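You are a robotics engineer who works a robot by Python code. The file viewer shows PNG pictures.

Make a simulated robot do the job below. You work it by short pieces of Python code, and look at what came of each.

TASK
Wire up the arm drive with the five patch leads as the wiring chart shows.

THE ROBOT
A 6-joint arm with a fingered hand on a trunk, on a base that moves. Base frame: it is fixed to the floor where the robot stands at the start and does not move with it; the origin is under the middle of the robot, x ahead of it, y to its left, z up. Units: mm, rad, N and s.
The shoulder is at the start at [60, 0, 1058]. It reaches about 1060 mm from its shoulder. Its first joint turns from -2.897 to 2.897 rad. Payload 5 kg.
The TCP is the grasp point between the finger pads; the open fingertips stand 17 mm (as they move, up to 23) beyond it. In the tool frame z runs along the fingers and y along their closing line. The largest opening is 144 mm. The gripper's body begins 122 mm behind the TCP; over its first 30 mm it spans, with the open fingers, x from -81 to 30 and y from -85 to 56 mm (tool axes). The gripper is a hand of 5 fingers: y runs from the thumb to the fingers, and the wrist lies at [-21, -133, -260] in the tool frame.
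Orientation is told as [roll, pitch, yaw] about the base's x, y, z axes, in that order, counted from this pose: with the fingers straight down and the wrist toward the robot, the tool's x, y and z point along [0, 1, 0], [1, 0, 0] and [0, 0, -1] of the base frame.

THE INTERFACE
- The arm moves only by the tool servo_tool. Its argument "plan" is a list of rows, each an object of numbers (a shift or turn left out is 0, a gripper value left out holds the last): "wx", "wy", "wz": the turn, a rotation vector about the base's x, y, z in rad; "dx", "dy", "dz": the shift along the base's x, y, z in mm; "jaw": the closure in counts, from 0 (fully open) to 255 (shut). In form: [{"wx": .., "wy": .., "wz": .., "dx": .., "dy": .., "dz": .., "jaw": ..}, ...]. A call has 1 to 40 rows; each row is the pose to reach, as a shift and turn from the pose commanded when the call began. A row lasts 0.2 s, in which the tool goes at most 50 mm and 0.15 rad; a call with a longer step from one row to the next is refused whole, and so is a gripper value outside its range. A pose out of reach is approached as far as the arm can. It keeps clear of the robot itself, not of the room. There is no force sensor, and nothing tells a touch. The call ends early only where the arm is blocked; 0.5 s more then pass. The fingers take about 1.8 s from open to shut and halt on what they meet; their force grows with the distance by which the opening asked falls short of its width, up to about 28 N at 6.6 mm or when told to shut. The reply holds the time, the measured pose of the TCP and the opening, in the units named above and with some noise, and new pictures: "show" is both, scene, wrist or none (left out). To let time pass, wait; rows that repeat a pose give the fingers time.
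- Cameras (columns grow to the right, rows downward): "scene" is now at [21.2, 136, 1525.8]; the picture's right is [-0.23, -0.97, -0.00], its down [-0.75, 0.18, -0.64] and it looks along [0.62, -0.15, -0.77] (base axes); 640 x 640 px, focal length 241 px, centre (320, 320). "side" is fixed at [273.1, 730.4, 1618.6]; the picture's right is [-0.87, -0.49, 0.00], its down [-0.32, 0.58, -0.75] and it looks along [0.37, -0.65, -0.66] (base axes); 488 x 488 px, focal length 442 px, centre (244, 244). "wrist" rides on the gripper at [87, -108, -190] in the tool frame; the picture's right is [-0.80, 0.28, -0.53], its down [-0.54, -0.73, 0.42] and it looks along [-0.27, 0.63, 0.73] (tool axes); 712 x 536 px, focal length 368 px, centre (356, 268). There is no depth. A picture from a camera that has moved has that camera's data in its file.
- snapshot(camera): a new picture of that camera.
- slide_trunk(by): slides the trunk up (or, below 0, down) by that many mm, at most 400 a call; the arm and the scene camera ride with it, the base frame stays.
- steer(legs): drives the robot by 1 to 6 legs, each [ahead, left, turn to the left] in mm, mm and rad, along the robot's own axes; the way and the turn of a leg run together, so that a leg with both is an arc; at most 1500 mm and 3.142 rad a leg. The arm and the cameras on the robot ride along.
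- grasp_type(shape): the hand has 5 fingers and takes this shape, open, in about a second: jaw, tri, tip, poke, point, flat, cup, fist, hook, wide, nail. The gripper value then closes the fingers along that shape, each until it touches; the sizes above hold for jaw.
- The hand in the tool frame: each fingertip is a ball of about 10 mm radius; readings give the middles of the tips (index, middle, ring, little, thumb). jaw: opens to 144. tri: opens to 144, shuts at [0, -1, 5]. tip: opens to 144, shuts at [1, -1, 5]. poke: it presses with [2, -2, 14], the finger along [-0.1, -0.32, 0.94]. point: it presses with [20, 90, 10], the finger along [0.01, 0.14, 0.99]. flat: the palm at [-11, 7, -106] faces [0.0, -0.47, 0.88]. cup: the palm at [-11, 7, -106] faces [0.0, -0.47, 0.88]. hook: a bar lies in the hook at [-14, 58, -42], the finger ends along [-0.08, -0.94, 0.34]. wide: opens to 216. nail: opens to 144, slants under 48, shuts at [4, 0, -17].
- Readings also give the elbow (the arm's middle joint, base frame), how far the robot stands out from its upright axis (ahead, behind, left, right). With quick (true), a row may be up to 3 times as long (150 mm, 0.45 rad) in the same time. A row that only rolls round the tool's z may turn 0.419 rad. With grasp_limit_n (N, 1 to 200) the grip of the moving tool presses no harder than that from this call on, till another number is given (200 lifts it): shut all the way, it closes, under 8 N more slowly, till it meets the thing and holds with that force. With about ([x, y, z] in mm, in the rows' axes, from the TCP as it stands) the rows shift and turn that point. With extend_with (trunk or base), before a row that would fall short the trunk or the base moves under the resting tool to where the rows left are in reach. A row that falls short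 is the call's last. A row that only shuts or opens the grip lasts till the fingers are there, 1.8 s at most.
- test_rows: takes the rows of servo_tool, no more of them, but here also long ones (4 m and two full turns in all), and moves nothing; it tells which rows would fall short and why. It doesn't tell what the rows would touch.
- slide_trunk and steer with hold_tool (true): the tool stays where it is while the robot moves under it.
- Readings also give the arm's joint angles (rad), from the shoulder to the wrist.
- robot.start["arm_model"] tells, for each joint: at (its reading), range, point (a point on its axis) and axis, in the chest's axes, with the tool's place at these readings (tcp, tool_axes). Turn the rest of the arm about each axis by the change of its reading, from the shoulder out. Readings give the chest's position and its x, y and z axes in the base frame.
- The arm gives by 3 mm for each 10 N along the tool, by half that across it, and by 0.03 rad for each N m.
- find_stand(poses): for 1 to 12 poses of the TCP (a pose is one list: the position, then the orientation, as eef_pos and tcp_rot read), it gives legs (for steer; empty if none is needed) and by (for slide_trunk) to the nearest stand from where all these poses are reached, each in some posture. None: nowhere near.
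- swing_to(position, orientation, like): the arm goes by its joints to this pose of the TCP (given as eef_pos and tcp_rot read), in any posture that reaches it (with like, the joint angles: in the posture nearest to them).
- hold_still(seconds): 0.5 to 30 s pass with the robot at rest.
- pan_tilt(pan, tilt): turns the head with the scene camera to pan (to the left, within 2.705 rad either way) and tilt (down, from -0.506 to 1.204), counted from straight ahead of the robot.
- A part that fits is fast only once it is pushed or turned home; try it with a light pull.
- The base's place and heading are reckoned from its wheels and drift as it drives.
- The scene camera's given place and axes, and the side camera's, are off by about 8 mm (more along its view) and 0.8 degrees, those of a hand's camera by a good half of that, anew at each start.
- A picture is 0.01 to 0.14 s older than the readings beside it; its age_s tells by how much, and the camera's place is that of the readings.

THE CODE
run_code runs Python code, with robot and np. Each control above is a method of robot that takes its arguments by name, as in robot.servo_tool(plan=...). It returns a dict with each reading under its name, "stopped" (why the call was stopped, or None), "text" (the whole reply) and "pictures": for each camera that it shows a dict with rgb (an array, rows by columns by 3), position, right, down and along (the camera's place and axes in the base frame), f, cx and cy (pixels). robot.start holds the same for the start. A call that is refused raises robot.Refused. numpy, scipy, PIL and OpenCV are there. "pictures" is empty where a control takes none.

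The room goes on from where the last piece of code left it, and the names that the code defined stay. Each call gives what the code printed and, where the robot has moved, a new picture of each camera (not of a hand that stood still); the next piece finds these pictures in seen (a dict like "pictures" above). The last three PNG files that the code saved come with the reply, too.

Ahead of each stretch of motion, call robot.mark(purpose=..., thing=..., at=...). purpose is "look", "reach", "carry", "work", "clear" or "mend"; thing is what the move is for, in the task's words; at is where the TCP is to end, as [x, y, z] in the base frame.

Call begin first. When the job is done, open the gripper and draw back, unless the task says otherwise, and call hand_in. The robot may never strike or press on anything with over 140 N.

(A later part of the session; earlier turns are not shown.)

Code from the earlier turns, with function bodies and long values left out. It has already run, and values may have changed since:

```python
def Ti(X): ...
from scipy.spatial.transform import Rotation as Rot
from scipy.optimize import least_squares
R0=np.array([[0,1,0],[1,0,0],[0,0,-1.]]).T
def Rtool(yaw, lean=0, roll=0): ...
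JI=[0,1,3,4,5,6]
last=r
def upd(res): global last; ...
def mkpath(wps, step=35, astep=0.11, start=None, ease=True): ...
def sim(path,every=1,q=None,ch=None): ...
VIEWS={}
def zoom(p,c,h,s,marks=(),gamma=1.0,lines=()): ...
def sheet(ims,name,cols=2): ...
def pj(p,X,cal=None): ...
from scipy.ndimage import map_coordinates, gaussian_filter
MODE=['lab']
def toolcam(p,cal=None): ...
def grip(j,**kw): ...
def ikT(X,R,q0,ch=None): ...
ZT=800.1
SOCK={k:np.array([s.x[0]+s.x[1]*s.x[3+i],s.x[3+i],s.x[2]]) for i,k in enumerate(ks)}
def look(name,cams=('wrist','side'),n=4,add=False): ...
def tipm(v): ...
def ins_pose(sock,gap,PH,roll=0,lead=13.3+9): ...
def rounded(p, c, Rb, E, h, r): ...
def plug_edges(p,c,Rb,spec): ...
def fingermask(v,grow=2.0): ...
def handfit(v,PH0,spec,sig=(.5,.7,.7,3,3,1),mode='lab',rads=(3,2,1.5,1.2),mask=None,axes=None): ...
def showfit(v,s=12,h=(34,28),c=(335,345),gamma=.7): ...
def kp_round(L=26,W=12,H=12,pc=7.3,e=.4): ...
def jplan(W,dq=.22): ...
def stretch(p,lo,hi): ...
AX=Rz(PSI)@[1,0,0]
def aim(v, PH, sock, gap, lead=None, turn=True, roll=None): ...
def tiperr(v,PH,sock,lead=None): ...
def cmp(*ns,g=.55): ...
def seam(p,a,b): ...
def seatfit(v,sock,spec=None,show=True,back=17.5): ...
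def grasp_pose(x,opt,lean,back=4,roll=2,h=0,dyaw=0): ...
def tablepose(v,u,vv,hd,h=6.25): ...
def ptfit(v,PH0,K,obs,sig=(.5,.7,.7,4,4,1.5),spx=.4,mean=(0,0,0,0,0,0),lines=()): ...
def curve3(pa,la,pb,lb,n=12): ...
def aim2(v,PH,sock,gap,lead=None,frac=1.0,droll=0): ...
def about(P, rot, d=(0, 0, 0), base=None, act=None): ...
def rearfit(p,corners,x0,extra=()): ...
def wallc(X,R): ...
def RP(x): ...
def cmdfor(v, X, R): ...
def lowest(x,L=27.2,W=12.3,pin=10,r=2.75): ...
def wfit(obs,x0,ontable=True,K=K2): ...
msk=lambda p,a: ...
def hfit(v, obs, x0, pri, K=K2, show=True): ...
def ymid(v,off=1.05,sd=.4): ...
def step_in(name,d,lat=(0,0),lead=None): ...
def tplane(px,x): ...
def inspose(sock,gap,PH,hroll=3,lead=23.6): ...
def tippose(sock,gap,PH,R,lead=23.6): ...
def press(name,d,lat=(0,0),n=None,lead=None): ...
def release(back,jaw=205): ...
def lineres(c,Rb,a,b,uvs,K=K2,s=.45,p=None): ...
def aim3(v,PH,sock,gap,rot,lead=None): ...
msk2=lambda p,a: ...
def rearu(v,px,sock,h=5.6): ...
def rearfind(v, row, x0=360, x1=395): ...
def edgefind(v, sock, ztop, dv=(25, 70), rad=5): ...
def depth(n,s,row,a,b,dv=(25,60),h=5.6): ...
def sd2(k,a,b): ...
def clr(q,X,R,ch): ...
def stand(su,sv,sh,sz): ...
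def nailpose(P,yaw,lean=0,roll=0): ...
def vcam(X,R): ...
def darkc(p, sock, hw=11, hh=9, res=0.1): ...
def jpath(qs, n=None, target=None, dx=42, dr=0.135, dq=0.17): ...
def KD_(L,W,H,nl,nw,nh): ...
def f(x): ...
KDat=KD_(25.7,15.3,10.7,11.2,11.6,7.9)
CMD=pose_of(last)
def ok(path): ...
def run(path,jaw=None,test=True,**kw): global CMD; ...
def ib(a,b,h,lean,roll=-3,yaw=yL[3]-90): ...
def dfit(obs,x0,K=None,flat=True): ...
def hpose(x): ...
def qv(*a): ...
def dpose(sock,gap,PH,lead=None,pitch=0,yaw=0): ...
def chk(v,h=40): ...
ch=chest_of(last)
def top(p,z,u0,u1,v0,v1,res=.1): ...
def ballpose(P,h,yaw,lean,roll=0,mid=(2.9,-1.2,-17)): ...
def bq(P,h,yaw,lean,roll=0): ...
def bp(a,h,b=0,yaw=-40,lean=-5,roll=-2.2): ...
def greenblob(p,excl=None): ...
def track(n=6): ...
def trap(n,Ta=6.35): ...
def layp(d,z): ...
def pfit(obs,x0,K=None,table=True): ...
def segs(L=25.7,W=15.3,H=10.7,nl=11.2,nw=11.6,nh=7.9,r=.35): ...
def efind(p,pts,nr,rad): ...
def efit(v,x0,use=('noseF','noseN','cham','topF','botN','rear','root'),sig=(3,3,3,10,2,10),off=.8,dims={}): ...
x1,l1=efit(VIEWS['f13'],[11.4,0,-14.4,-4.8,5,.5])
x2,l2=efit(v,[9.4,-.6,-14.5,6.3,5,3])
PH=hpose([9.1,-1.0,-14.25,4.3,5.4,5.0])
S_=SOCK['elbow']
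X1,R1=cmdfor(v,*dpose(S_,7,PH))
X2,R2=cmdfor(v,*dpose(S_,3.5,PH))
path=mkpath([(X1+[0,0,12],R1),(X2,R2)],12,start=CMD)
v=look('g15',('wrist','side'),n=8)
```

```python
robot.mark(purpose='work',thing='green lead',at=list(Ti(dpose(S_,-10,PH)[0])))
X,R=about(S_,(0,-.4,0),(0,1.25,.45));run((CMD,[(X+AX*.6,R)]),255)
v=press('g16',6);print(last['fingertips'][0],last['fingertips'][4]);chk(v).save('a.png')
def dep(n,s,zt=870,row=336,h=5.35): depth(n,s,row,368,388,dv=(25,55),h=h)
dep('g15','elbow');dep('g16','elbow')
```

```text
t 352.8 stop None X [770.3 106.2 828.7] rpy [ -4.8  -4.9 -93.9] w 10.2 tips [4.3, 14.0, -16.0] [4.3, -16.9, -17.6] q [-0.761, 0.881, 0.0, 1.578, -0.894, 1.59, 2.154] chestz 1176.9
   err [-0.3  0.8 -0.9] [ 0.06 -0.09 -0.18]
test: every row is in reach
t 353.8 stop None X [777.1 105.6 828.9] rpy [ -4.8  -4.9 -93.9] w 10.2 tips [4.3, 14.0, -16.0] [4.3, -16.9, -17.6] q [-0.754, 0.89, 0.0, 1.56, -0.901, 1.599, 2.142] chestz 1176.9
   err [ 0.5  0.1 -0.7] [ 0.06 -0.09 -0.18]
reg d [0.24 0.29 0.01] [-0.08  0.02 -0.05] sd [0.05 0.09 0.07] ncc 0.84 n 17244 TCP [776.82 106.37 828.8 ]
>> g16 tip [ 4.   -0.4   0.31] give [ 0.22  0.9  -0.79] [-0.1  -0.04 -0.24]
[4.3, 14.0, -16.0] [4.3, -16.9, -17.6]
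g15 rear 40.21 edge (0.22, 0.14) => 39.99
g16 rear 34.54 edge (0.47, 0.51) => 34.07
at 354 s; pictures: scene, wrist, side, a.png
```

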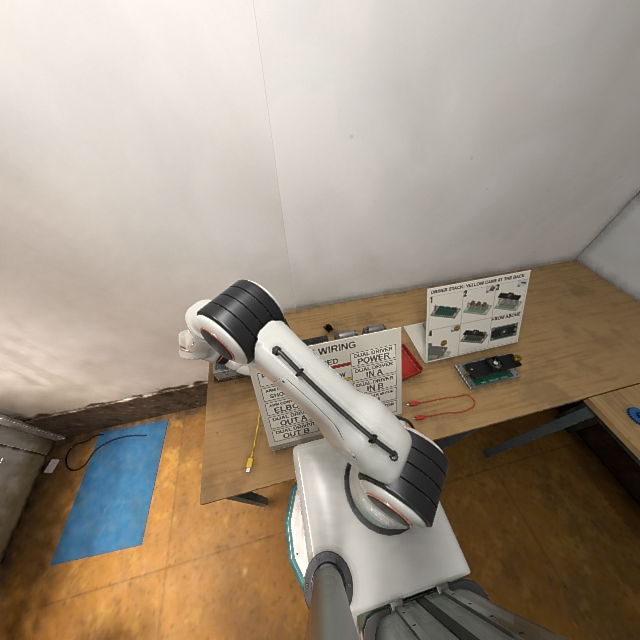

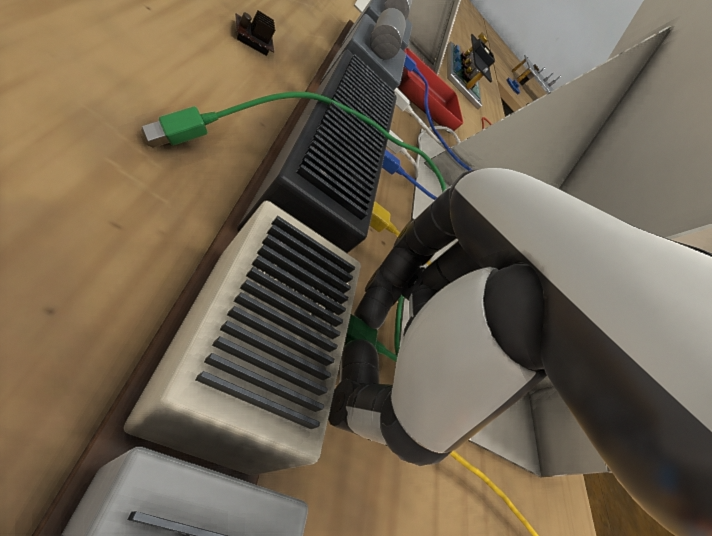

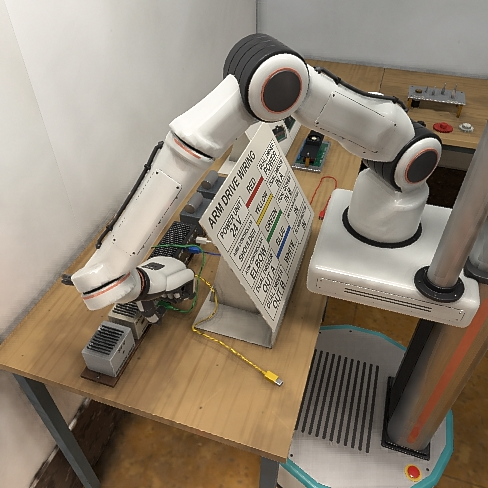

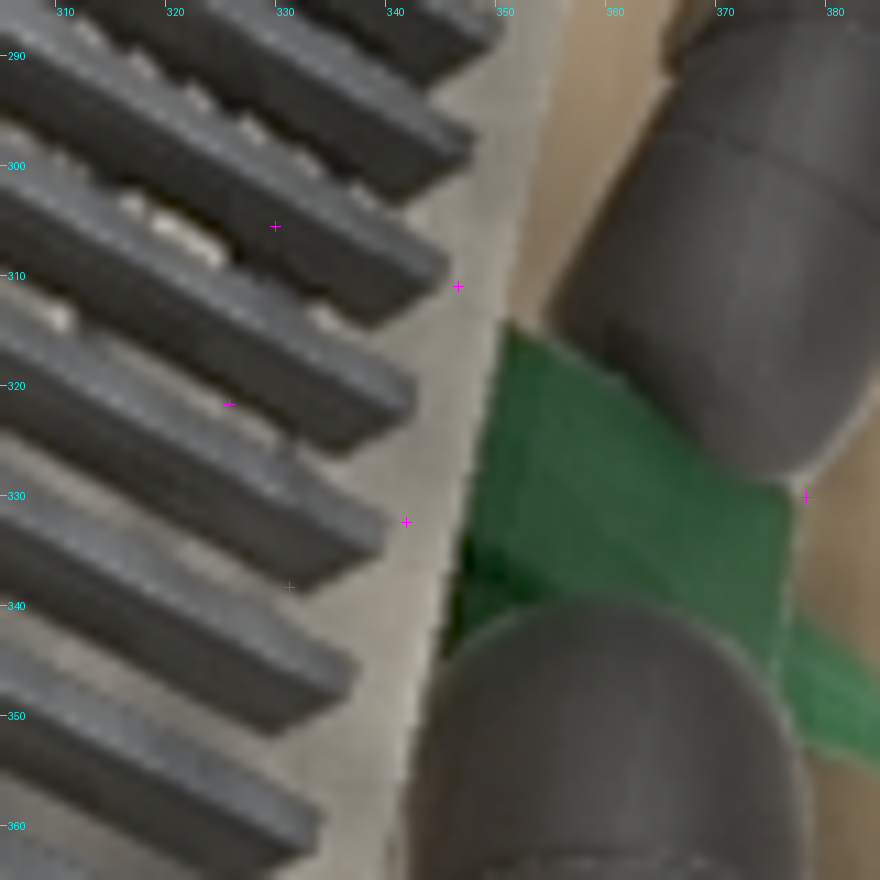

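```python
v=press('g17',8,(.8,0));print(last['fingertips'][0],last['fingertips'][4]);dep('g17','elbow')
sheet([chk(v),zoom(v['wrist'],(370,330),110,4,gamma=.6)],'a.png')
```

```text
test: every row is in reach
t 355.3 stop None X [782.3 105.  828.9] rpy [ -4.8  -5.2 -94. ] w 10.1 tips [3.4, 13.9, -16.2] [2.9, -16.5, -19.3] q [-0.749, 0.904, 0.0, 1.538, -0.911, 1.613, 2.128] chestz 1177.8
   err [-2.3 -1.4 -0.7] [-0.22 -0.01 -0.24]
reg d [ 0.12  1.17 -0.49] [ 0.01 -0.03 -0.25] sd [0.05 0.09 0.06] ncc 0.86 n 18097 TCP [782.39 107.01 828.6 ]
>> g17 tip [9.59 0.17 0.09] give [-2.21  0.67 -0.99] [-0.25 -0.01 -0.41]
[3.4, 13.9, -16.2] [2.9, -16.5, -19.3]
g17 rear 29.79 edge (0.39, 0.1) => 29.4
at 355 s; pictures: scene, wrist, side, a.png
```

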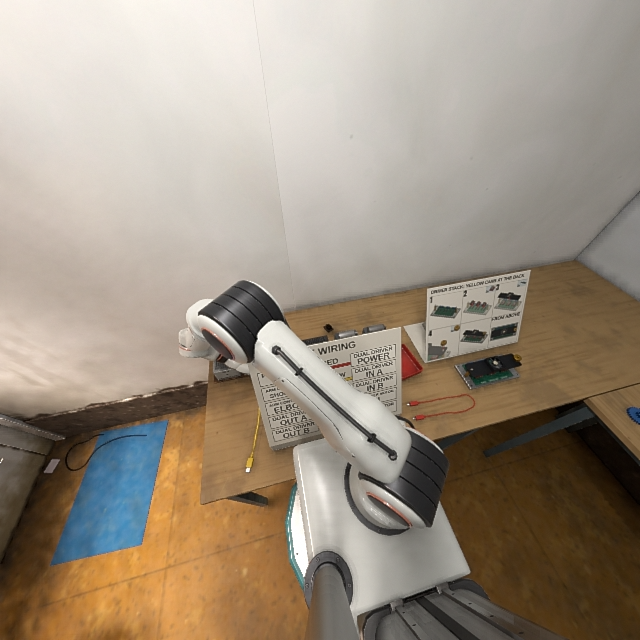

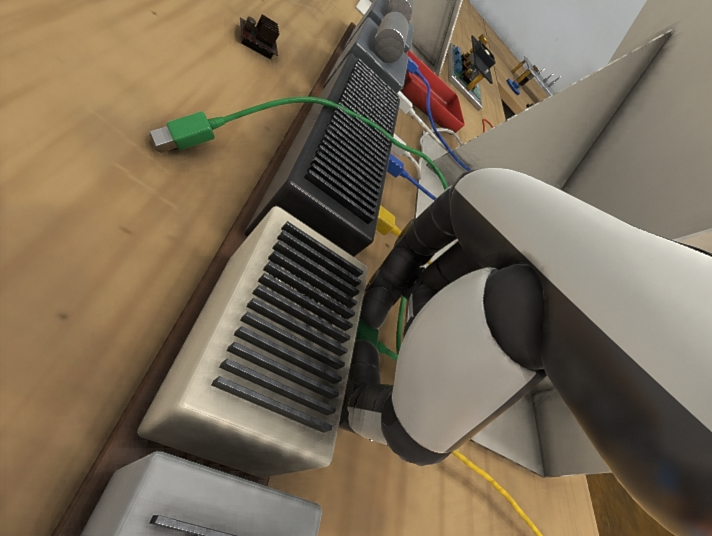

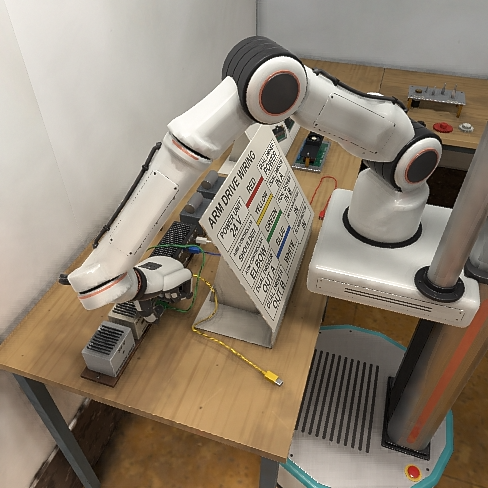

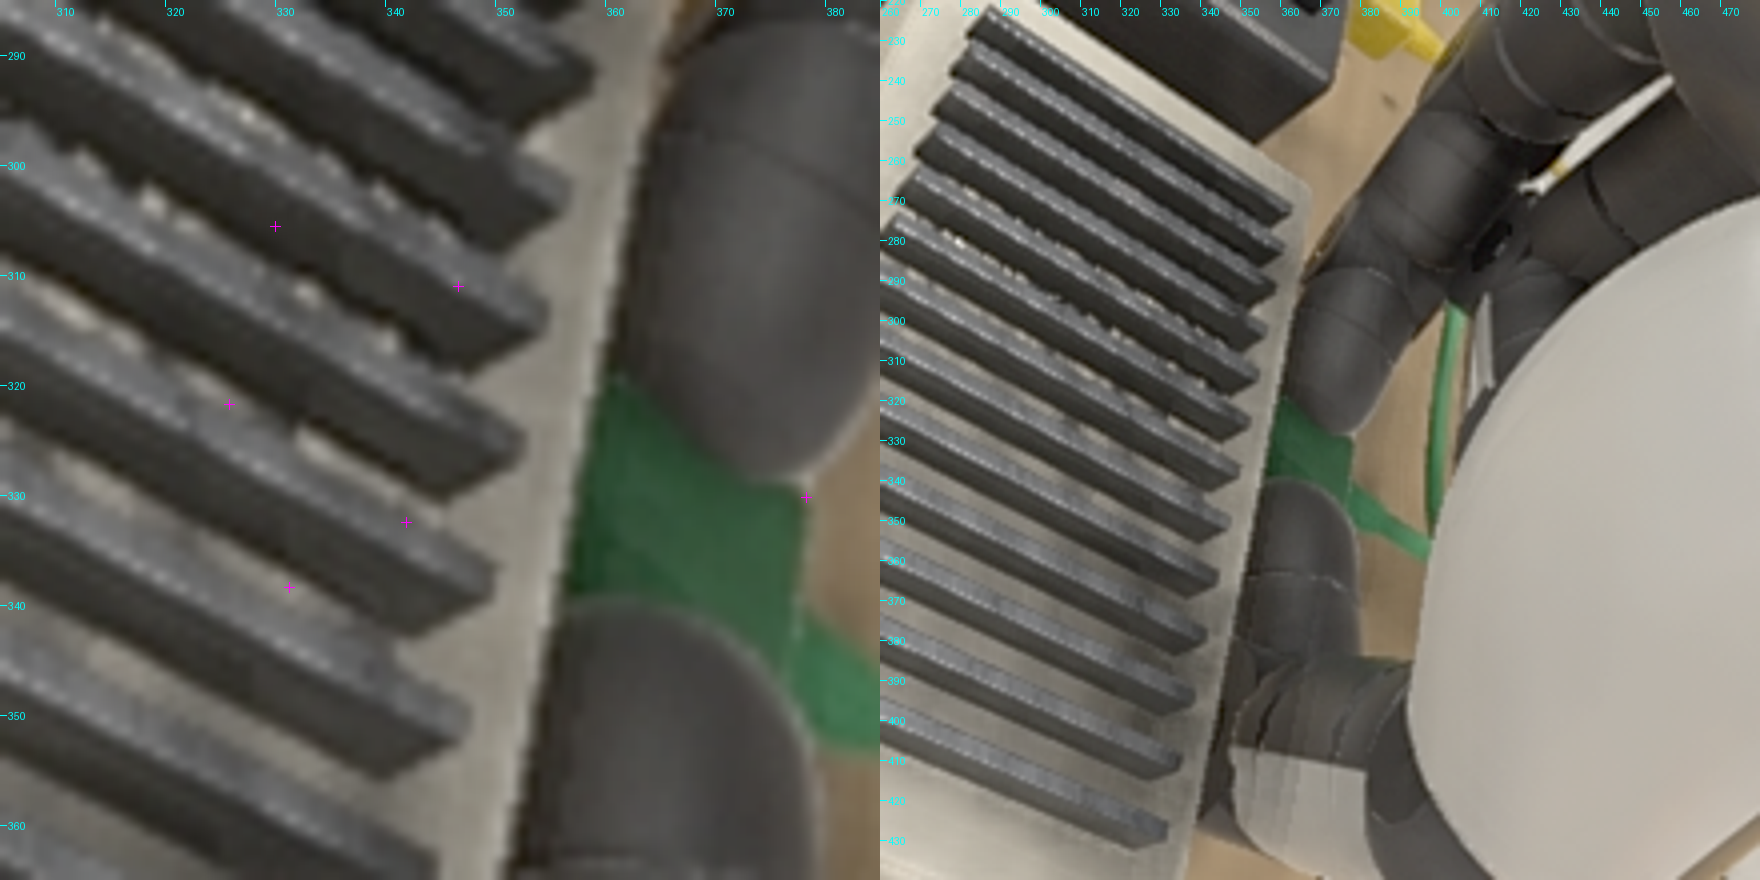

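```python
v=press('g18',3,(.3,0));print(last['fingertips'][0],last['fingertips'][4]);dep('g18','elbow')
sheet([chk(v),zoom(v['wrist'],(370,330),110,4,gamma=.6)],'a.png')
```

```text
t 356.0 stop None X [783.6 105.4 828.8] rpy [ -4.8  -5.2 -93.7] w 10.1 tips [3.4, 13.9, -16.2] [2.9, -16.7, -19.0] q [-0.747, 0.906, 0.0, 1.534, -0.915, 1.614, 2.124] chestz 1177.8
   err [-4.  -1.3 -0.8] [-0.22 -0.01 -0.01]
reg d [-0.67  0.63 -0.47] [-0.06  0.05 -0.12] sd [0.05 0.09 0.06] ncc 0.85 n 18258 TCP [783.3  106.43 828.51]
>> g18 tip [10.5  -0.2  -0.04] give [-4.3  -0.25 -1.08] [-0.38  0.04 -0.12]
[3.4, 13.9, -16.2] [2.9, -16.7, -19.0]
g18 rear 29.11 edge (0.41, 0.12) => 28.7
at 356 s; pictures: scene, wrist, side, a.png
```

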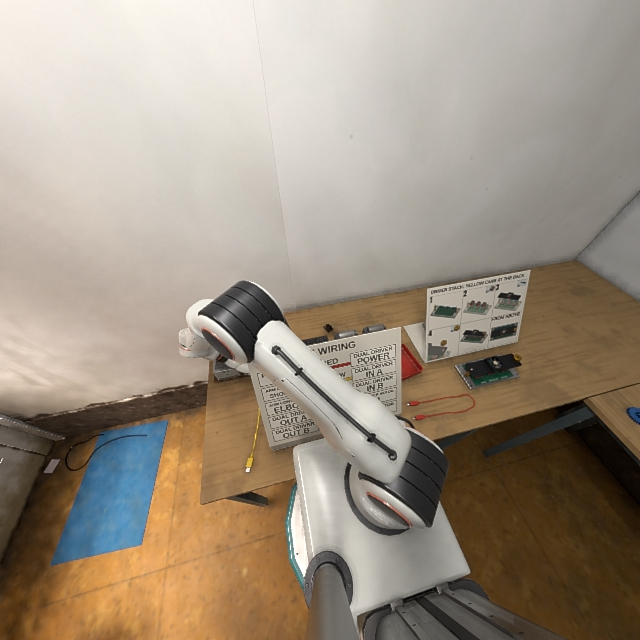

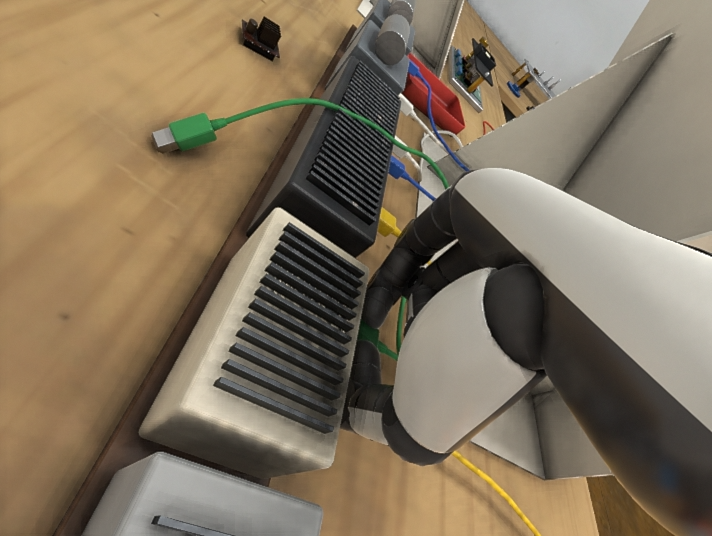

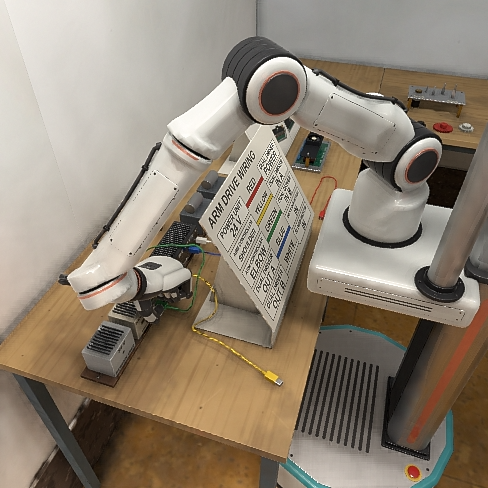

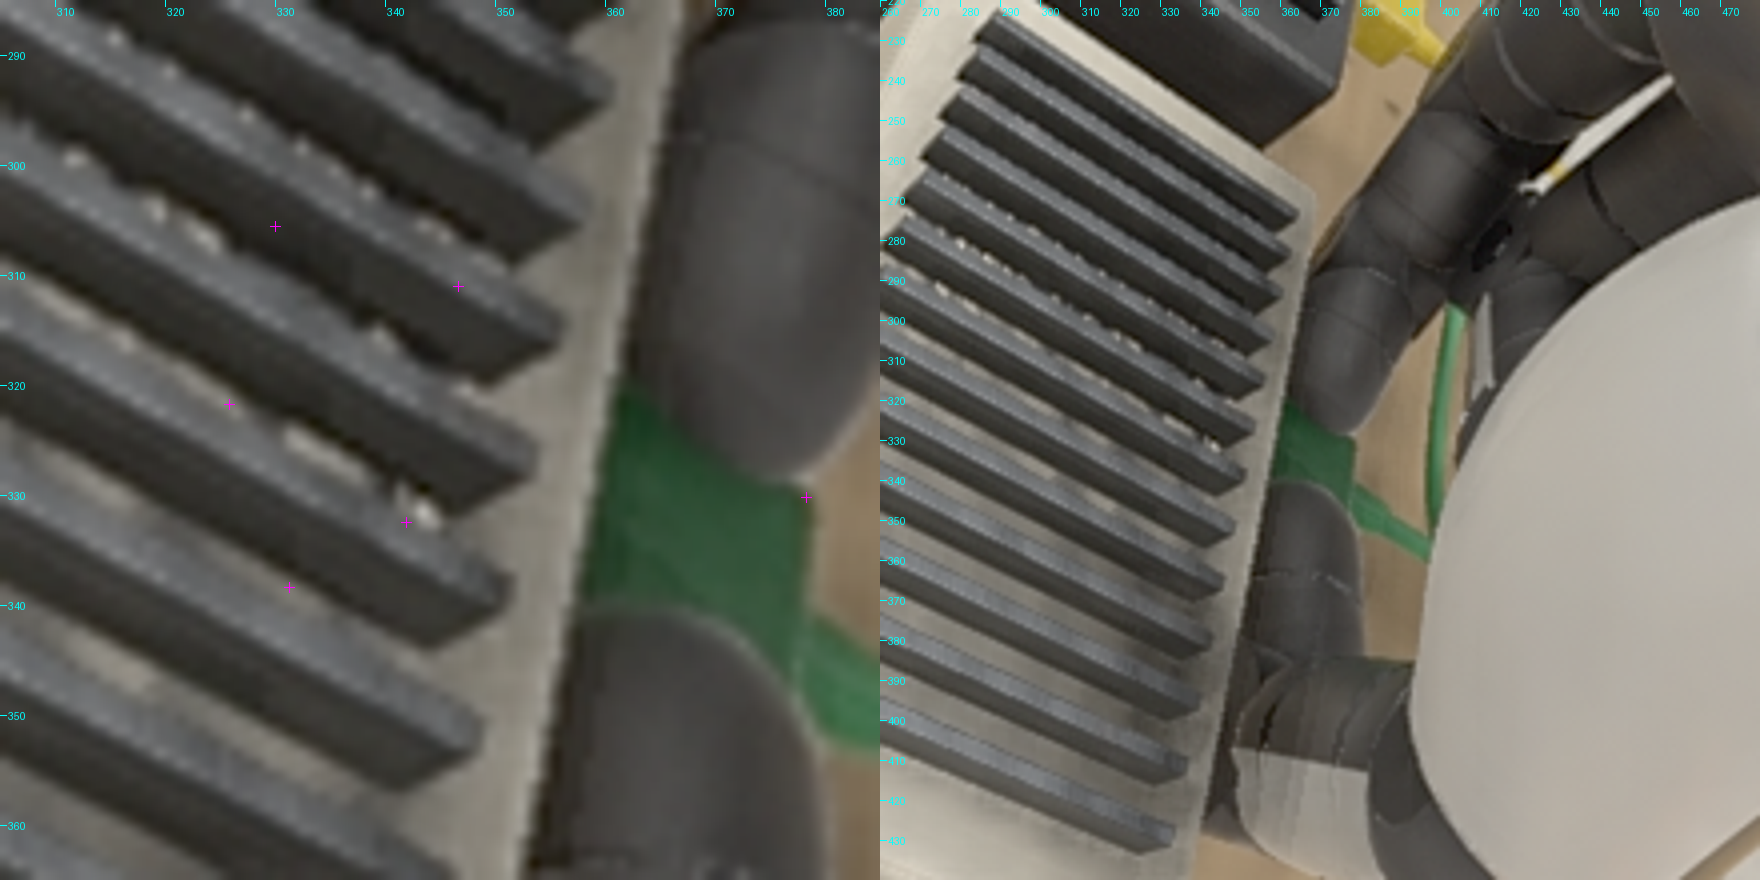

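```python
X,R=CMD
run((CMD,[(X+AX*1.2,R),(X+AX*1.2,R),(X-AX*1.5+[0,-.4,0],R),(X-AX*4+[0,-.8,0],R),(X-AX*6.3+[0,-1.1,0],R)]),255)
v=look('g19',('wrist',),n=5);v['cmd']=CMD;print('tip',tiperr(v,PH,S_),'give',v['tp'][0]-CMD[0]);dep('g19','elbow');chk(v).save('a.png')
```

```text
test: every row is in reach
t 357.3 stop None X [782.4 106.7 829.7] rpy [ -4.7  -5.1 -93.6] w 10.2 tips [5.5, 14.0, -17.3] [2.5, -16.6, -18.8] q [-0.75, 0.897, 0.0, 1.545, -0.911, 1.606, 2.129] chestz 1177.8
   err [1.1 1.2 0.1] [-0.11 -0.13  0.17]
reg d [ 0.03  0.35 -0.53] [-0.07 -0.02 -0.11] sd [0.05 0.09 0.07] ncc 0.85 n 18461 TCP [782.89 107.03 829.29]
tip [10.04  0.49  0.85] give [ 1.59  1.52 -0.3 ]
g19 rear 29.39 edge (0.46, 0.11) => 28.93
at 357 s; pictures: scene, wrist, side, a.png
```

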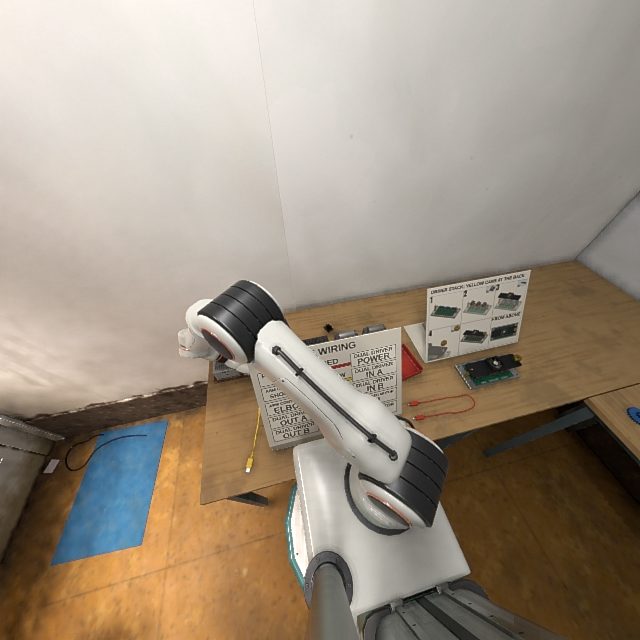

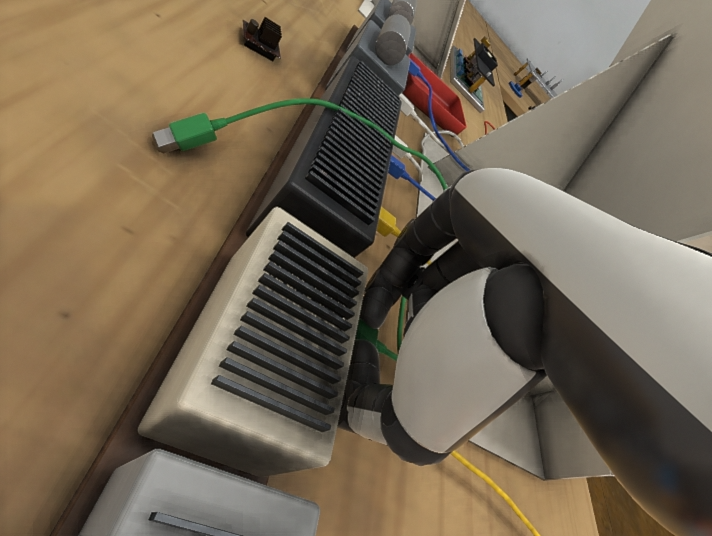

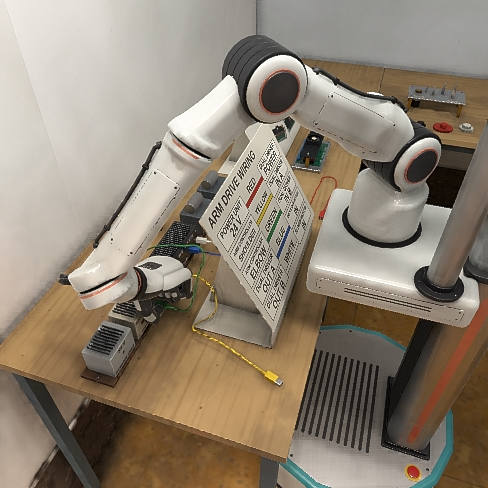

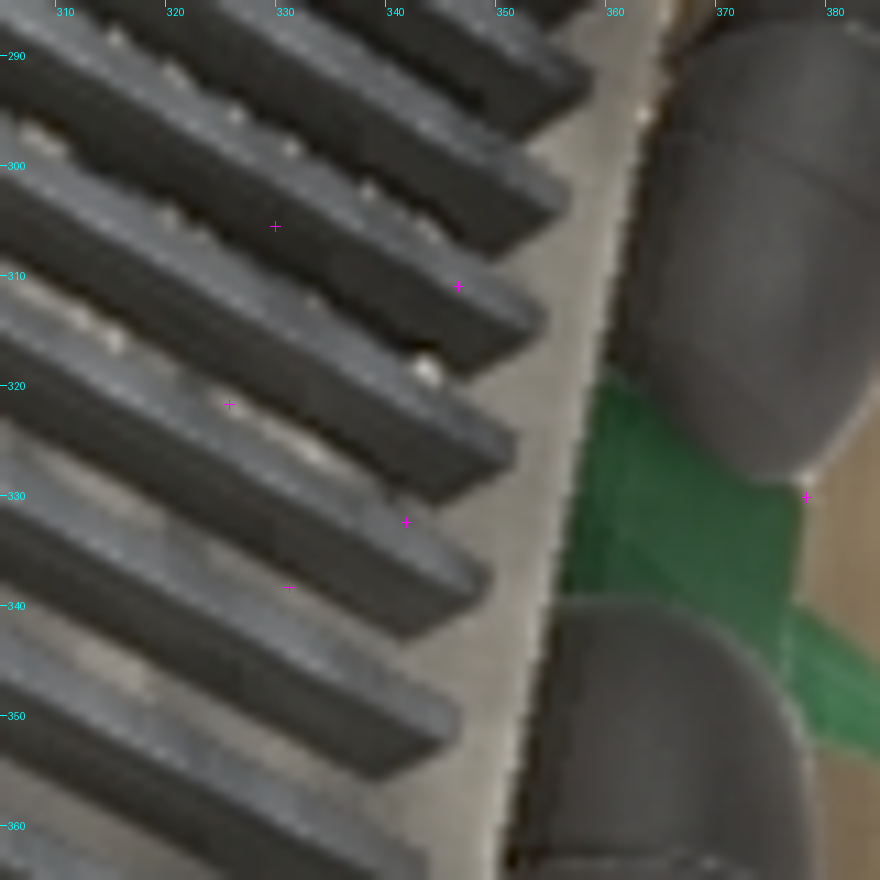

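```python
robot.mark(purpose='clear',thing='green lead',at=list(Ti(np.array([790,108,950.]))))
run((CMD,[(CMD[0]+AX*.8,CMD[1])]),255);grip(206)
v=look('g20',('wrist',),n=6);v['cmd']=CMD
sheet([zoom(v['wrist'],(188,132),44,10,gamma=.7),zoom(VIEWS['g14']['wrist'],(135,146),44,10,gamma=.7)],'a.png')
```

```text
t 357.7 stop None X [782.2 106.7 829.7] rpy [ -4.8  -5.1 -93.6] w 10.2 tips [5.5, 14.0, -17.3] [2.5, -16.6, -18.8] q [-0.749, 0.899, 0.0, 1.543, -0.911, 1.609, 2.126] chestz 1177.8
   err [0.1 1.2 0.1] [-0.11 -0.08  0.17]
t 359.4 stop None X [782.1 106.3 829.6] rpy [ -4.8  -5.2 -93.6] w 28.6 tips [3.9, 24.0, -16.2] [3.4, -25.0, -18.8] q [-0.75, 0.899, 0.0, 1.543, -0.911, 1.609, 2.128] chestz 1177.8
   err [-0.   0.8  0. ] [-0.16 -0.02  0.16]
reg d [ 0.09  0.81 -0.47] [-0.06 -0.   -0.07] sd [0.05 0.09 0.07] ncc 0.86 n 18051 TCP [782.   107.35 829.41]
at 359 s; pictures: scene, wrist, side, a.png
```

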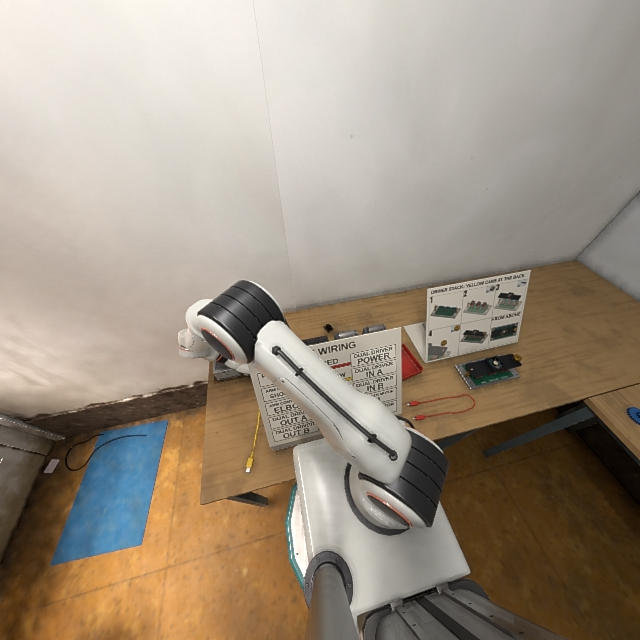

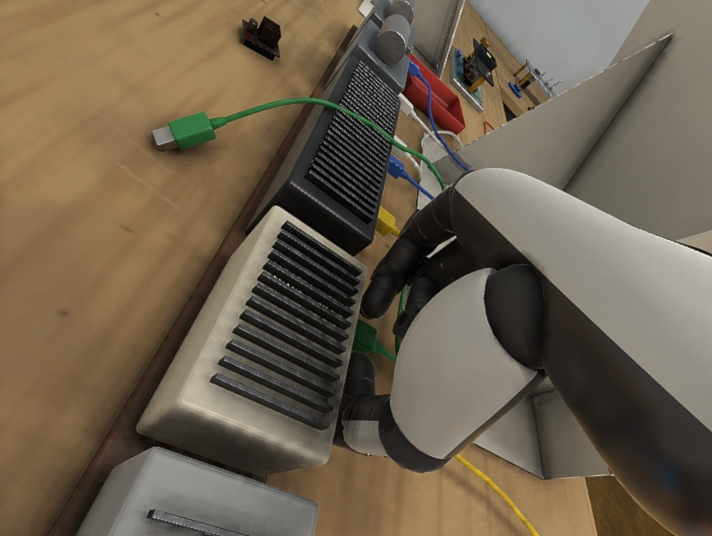

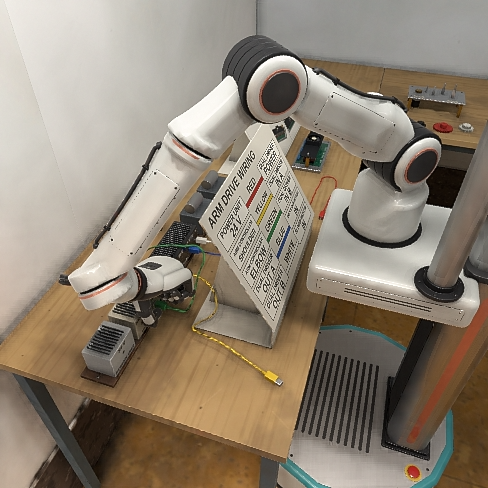

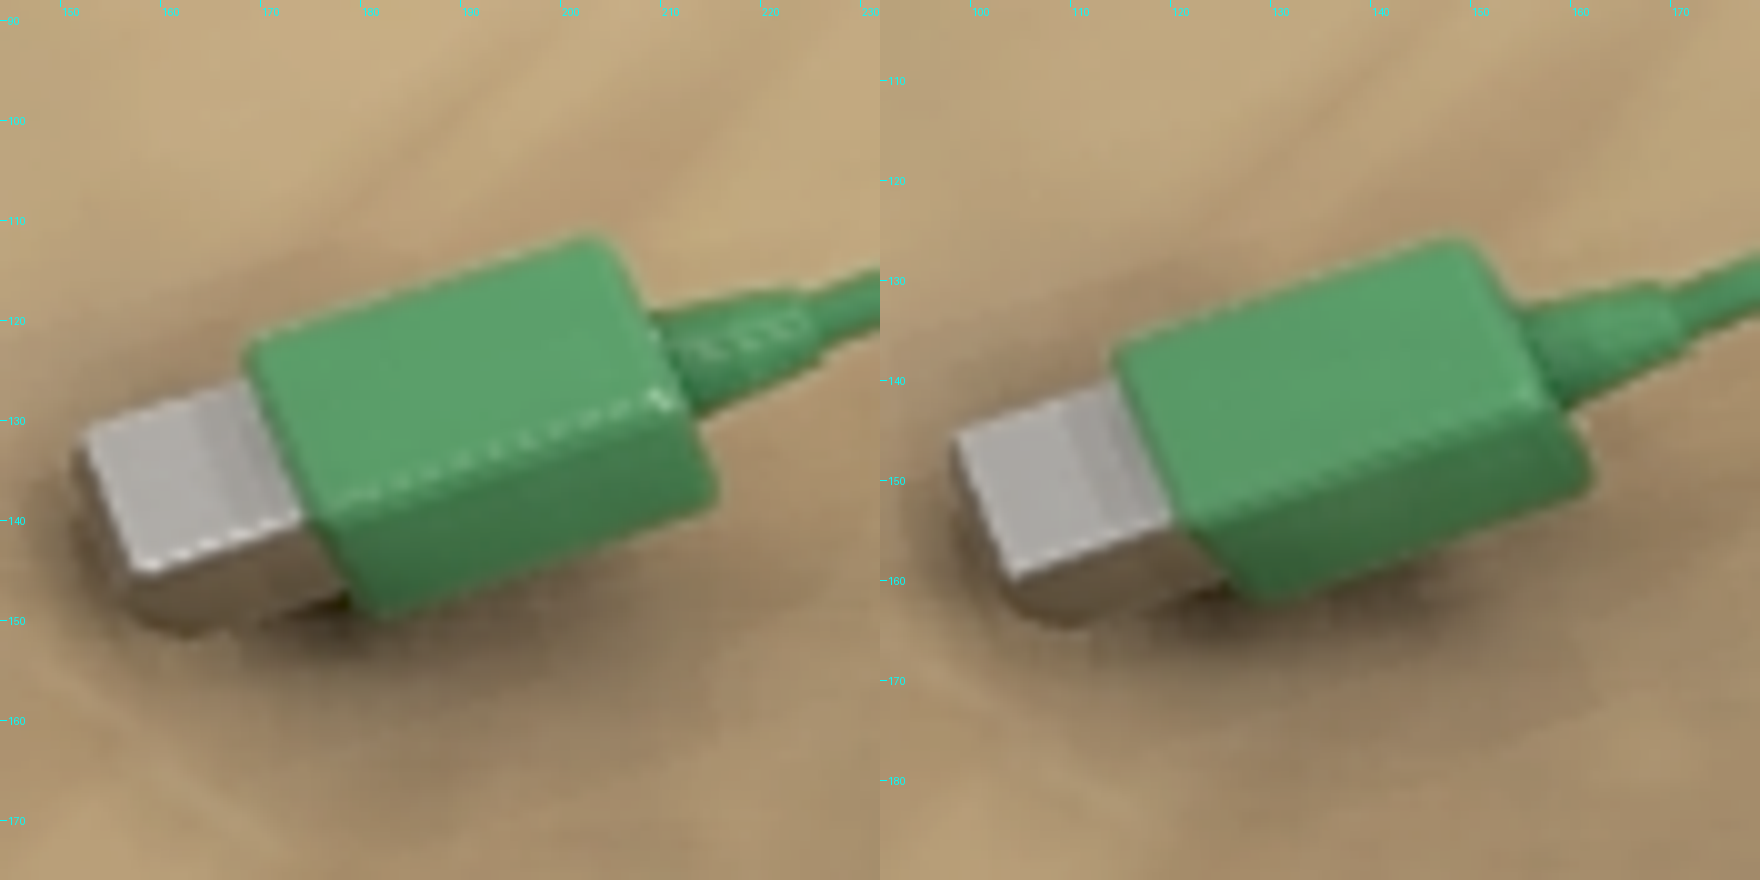

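```python
p=v['wrist'];ob=[(p,k,a,.5) for k,a in dict(NFF=(152.2,131.2),NFN=(158.3,145.5),TFF=(167.8,122.5),TRF=(204.6,110.8),TRN=(212,128.3),TFN=(176,140.2),BFN=(180.8,150.5),BRN=(216.5,138.3)).items()]
xB=pfit(ob,[936,17,813,41,-24,10])
p=VIEWS['g14']['wrist'];ob2=[(p,k,a,.5) for k,a in dict(NFF=(98.5,145.2),NFN=(104,160.3),TFF=(113.8,136.8),TRF=(149.8,125.2),TRN=(157.5,142.2),TFN=(121.5,155),BFN=(128,163),BRN=(163.2,151)).items()]
xB2=pfit(ob2,[936,17,813,41,-24,10])
for n in ('d1','d2','d3','d4','d5','d6','d7','d8','d9','d10','d12','d14','d17','x1','x2'):
    w=VIEWS[n];X,R=w['tp'];tp=np.array(w['r']['fingertips'])[[0,4]];print(n,X.round(1),Rot.from_matrix(R@R0.T).as_euler('xyz',degrees=True).round(1),w['r']['width'],tp.tolist(),((X+tp@R.T)[:,2]-ZT).round(1))
```

```text
pfit [939.3  12.6 817.1  47.8 -35.    2.4] sd [0.2 0.5 0.5 1.2 1.3 1.7] [-0.2  0.5 -0.4 -0.5 -1.1  0.1  0.4 -0.1  2.3 -0.3 -1.4  0.8 -0.1 -0.4
  0.9 -0.4 -0.5] low 800.0
pfit [939.   13.  817.4  46.2 -36.    0.2] sd [0.2 0.4 0.5 1.2 1.3 1.8] [ 0.1  1.   0.5 -1.4 -1.3  0.3  0.6 -0.7  0.8  0.7 -1.5  0.3  0.1  0.1
  0.9 -0.5 -0.2] low 800.0
d1 [ 948.6 -298.5  869.7] [-37.8   0.4 -59.4] 36.4 [[2.1, 18.0, 3.8], [1.7, -28.7, 3.4]] [65.2 66.1]
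d2 [ 958.3 -294.4  818.6] [-35.8  -0.3 -61.4] 29.8 [[0.9, 24.1, 5.9], [-0.2, -25.2, 4.6]] [13.3 14.7]
d3 [ 961.2 -294.   817.8] [-35.7  -0.4 -61.4] 9.8 [[0.7, 14.3, 5.7], [0.3, -17.0, 4.8]] [12.8 13.6]
d4 [ 961.1 -294.   818.2] [-35.7  -0.4 -61.4] 10.8 [[3.0, 12.8, 5.2], [-0.5, -15.3, 3.6]] [12.2 15.4]
d5 [775.2 -82.9 848.9] [ -6.8   1.9 -88.1] 8.4 [[0.7, 12.7, 6.2], [2.5, -15.5, 3.5]] [42.2 45.6]
d6 [783.5 -82.4 847.5] [ -7.7   2.  -82.7] 8.7 [[1.4, 12.4, 6.1], [2.5, -15.5, 3.5]] [40.7 44.1]
d7 [787.8 -82.7 848.8] [ -7.9   2.  -82.7] 9.5 [[1.4, 12.4, 6.1], [2.5, -15.5, 3.5]] [42.  45.4]
d8 [789.8 -82.9 848.5] [ -7.8   1.9 -82.9] 9.9 [[0.8, 13.1, 5.5], [2.1, -15.2, 2.8]] [42.4 45.8]
d9 [791.2 -82.5 848.4] [ -8.6   1.7 -85.2] 8.4 [[2.4, 13.0, 6.0], [0.9, -13.7, 3.1]] [41.6 45.5]
d10 [791.8 -82.6 848.4] [ -8.5   1.6 -85.4] 8.3 [[2.4, 13.0, 6.0], [0.5, -14.3, 2.0]] [41.6 46.6]
d12 [785.9 -84.1 847.9] [ -5.1   1.  -89.2] 24.3 [[-0.8, 22.0, 6.3], [-0.2, -24.1, 4.6]] [41.2 43.7]
d14 [788.8 -85.2 845.6] [ -5.5   1.1 -89.4] 7.7 [[1.7, 12.9, 5.5], [-1.7, -13.9, 3.2]] [39.6 42.7]
d17 [788.5 -85.1 845.8] [ -5.2   1.1 -89.2] 7.5 [[1.0, 12.8, 6.2], [0.0, -14.4, 2.5]] [39.2 43.5]
x1 [ 996.1 -254.2  823. ] [ -2.9   2.  -77. ] 26.7 [[0.9, 23.0, 6.2], [0.1, -23.5, 3.2]] [15.9 20.6]
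x2 [ 999.  -254.9  818.4] [ -2.7   1.9 -77. ] 9.8 [[2.9, 13.2, 4.7], [-2.0, -13.7, 2.6]] [13.1 16.3]
at 359 s; pictures: none, as the robot has not moved
```

```python
Rb_=RP(xB);Pg=xB[:3]-Rb_[:,0]*5.5;Rg=Rtool(xB[3]-90,xB[4]-5,-1);Xg=Pg-Rg@[.5,-.7,5.2];Xh=Xg-Rg[:,2]*105;print(Xg,Xh)
X,R=CMD
path=mkpath([(X+[-2,0,40],R),(np.array([815,105,930.]),Rtool(-85,-9,-3)),(np.array([900,85,940.]),Rtool(-62,-24,-2)),(Xh,Rg)],40,.12,start=CMD);sim(path,2)
run(path,list(np.r_[[206]*3,np.linspace(206,120,len(path[1])-3)]))
robot.mark(purpose='reach',thing='green lead',at=list(Ti(Xg)))
upd(robot.grasp_type(shape='tip'))
v=look('h1',('wrist','side'),n=6);v['cmd']=CMD
c=pj(v['wrist'],xB[:3]);zoom(v['wrist'],c,44,10,gamma=.7,marks=[pj(v['wrist'],xB[:3]+Rb_@KDat[k]) for k in ('NFF','NFN','TFF','TFN','TRF','TRN','BFN','BRN')]).save('a.png');print(c)
```

```text
[938.71  11.06 824.61] [982.64  62.22 905.1 ]
0 [780. 106. 854.] [-0.75  0.85  1.57 -0.92  1.64  2.1 ] 0 {}
2 [797. 105. 913.] [-0.73  0.75  1.56 -0.98  1.73  1.9 ] 0 {}
4 [842. 101. 936.] [-0.68  0.79  1.41 -1.08  1.81  1.58] 0 {}
6 [891.  87. 940.] [-0.63  0.9   1.23 -1.2   1.87  1.21] 0 {}
8 [936.  76. 932.] [-0.6   1.06  1.   -1.34  1.95  0.88] 0 {'wall': (171, 161, 109)}
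10 [969.  66. 914.] [-0.58  1.21  0.78 -1.44  2.01  0.64] 0 {'wall': (143, 126, 93)}
11 [983.  62. 905.] [-0.58  1.29  0.67 -1.49  2.03  0.53] 0 {'wall': (132, 111, 87)}
test: every row is in reach
t 362.5 stop None X [983.   63.7 903.6] rpy [-39.9  -1.  -41.5] w 71.8 tips [0.2, 47.9, 5.0] [-1.2, -49.4, 4.0] q [-0.581, 1.286, 0.0, 0.686, -1.484, 2.021, 0.548] chestz 1177.8
   err [ 0.4  1.5 -1.5] [-0.12 -0.17  0.03]
t 363.4 stop None X [983.3  64.1 903.5] rpy [-39.8  -1.1 -41.5] w 132.3 tips [-0.5, 80.8, 3.7] [0.3, -82.6, 2.7] q [-0.583, 1.285, 0.0, 0.689, -1.482, 2.018, 0.552] chestz 1177.8
reg d [-0.99 -0.28 -0.56] [ 0.05  0.02 -0.04] sd [0.08 0.09 0.08] ncc 0.87 n 28165 TCP [981.23  63.36 902.63]
[286.39 377.35]
at 367 s; pictures: scene, wrist, side, a.png
```

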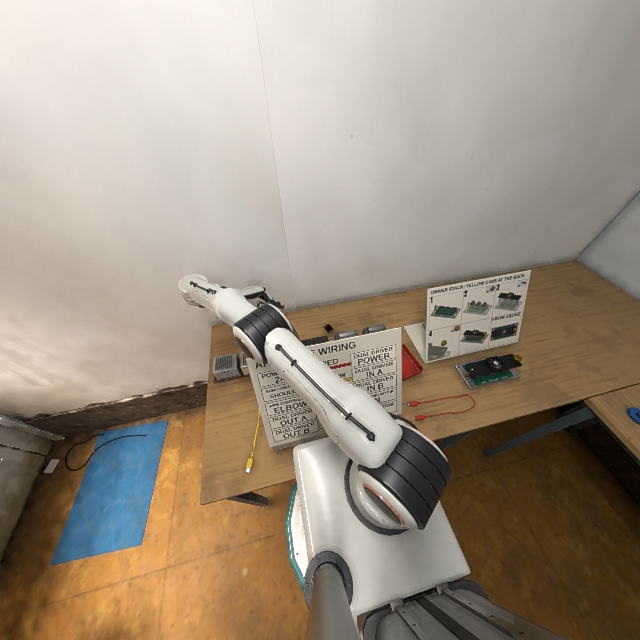

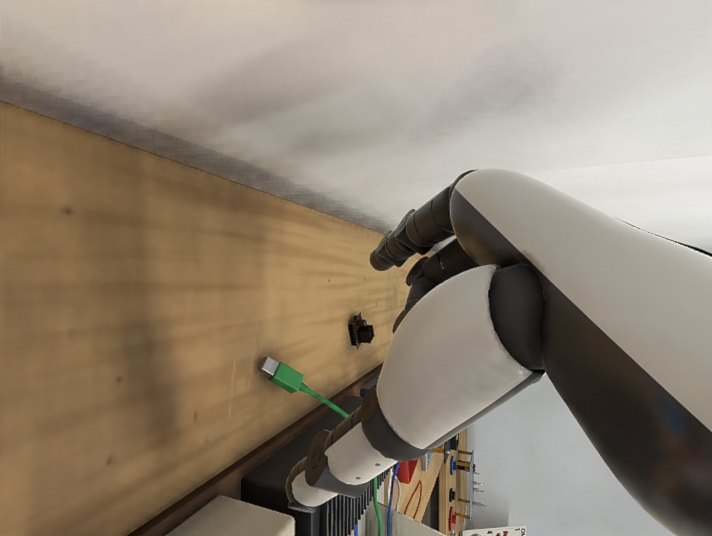

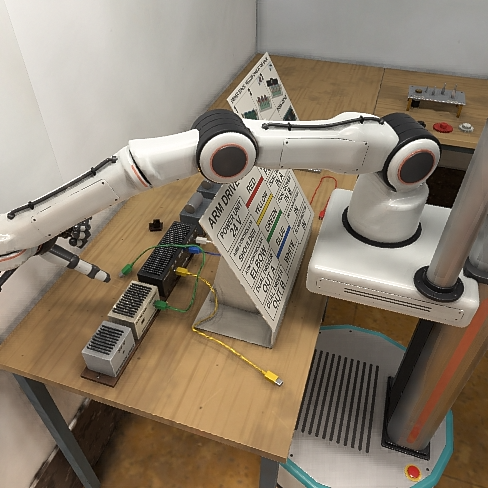

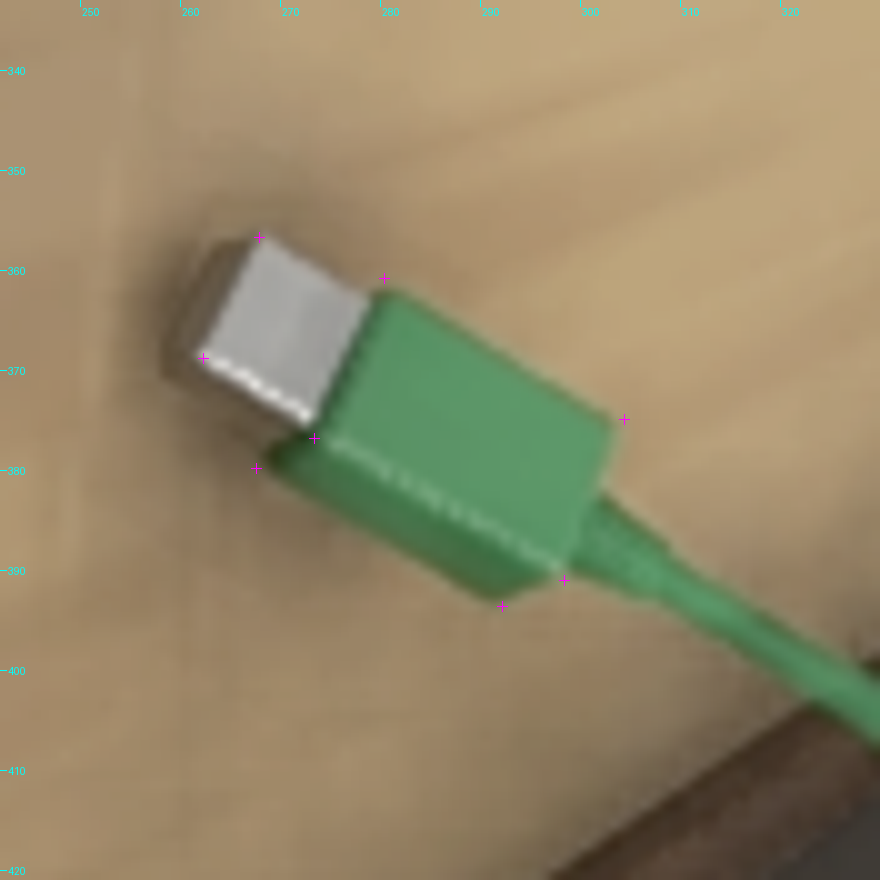

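```python
p=v['wrist'];ob3=[(p,k,a,.5) for k,a in dict(NFF=(268.3,356.2),NFN=(261.5,368.7),TFF=(280.6,361),TRF=(304,375.2),TRN=(298.3,390.8),TFN=(273.6,376.7),BFN=(267.6,379.3),BRN=(291.6,393.8)).items()]
xB=pfit(ob+ob3,xB);Rb_=RP(xB);Pg=xB[:3]-Rb_[:,0]*5.5;Rg=Rtool(xB[3]-90,xB[4]-5,-1);Xg=Pg-Rg@[.5,-.7,5.2]
q=np.array(last['joint angles']);print(clr(q,*CMD,ch))
for d in (60,30,0):
    X=Xg-Rg[:,2]*d;q,e=ikT(X,Rg,q);print(d,q[JI].round(2),clr(q,X,Rg,ch))
```

```text
pfit [939.3  12.5 817.   47.4 -34.9   1.8] sd [0.1 0.3 0.2 0.7 0.8 1.2] [-0.2  0.3 -0.6 -0.6 -1.1  0.   0.5  0.1  2.2  0.2 -1.5  0.9 -0.4 -0.5
  0.8 -0.1 -0.7  0.7  1.5 -0.1 -0.4 -0.6  0.7 -0.4 -0.1  0.6 -0.5  0.1
 -0.   0.6  1.  -0.5 -0.8] low 799.8
{'chart1': (124, 132, 324, 402), 'chart2': (579, 642, 643, 791), 'wall': (137, 88)}
60 [-0.57  1.22  0.89 -1.41  1.88  0.72] {'chart1': (144, 132, 309, 391), 'chart2': (579, 632, 621, 770), 'wall': (151, 105)}
30 [-0.56  1.2   0.99 -1.37  1.79  0.81] {'chart1': (151, 128, 298, 385), 'chart2': (579, 626, 607, 755), 'wall': (164, 118)}
0 [-0.55  1.19  1.08 -1.35  1.71  0.9 ] {'chart1': (155, 121, 288, 381), 'chart2': (578, 619, 593, 741), 'wall': (177, 131)}
at 367 s; pictures: none, as the robot has not moved
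```

```python
Xc,Rc=cmdfor(v,Xg,Rg)
path=mkpath([(Xc-Rg[:,2]*45,Rc),(Xc,Rc)],13,start=CMD);print(len(path[1]))
run(path,203)
v=look('h2',('wrist',),n=4);v['cmd']=CMD
X,R=v['tp'];tp=np.array(last['fingertips'])[[0,4]];print((X+tp@R.T-xB[:3])@Rb_,(X+tp@R.T)[:,2]-ZT,'give',X-CMD[0])
zoom(v['wrist'],(345,340),55,9,gamma=.7,marks=list(tipm(v))+[pj(v['wrist'],xB[:3]+Rb_@KDat[k]) for k in ('NFF','NFN','TFF','TFN','TRF','TRN','BFN','BRN')]).save('a.png')
```

```text
10
test: every row is in reach
t 371.9 stop None X [939.2  10.5 828. ] rpy [-39.8  -0.9 -41.9] w 28.6 tips [-0.4, 24.1, 6.2] [0.3, -26.2, 4.1] q [-0.552, 1.187, 0.0, 1.084, -1.354, 1.716, 0.902] chestz 1177.8
   err [-1.   0.7  1.1] [-0.09 -0.49  0.11]
reg d [-0.47 -0.46 -0.91] [-0.01 -0.03  0.  ] sd [0.04 0.1  0.07] ncc 0.86 n 21994 TCP [938.73  10.53 826.65]
[[ -8.   -25.05   2.04]
 [ -7.08  25.29   1.42]] [22.48 22.75] give [-1.42  0.75 -0.26]
at 372 s; pictures: scene, wrist, side, a.png
```

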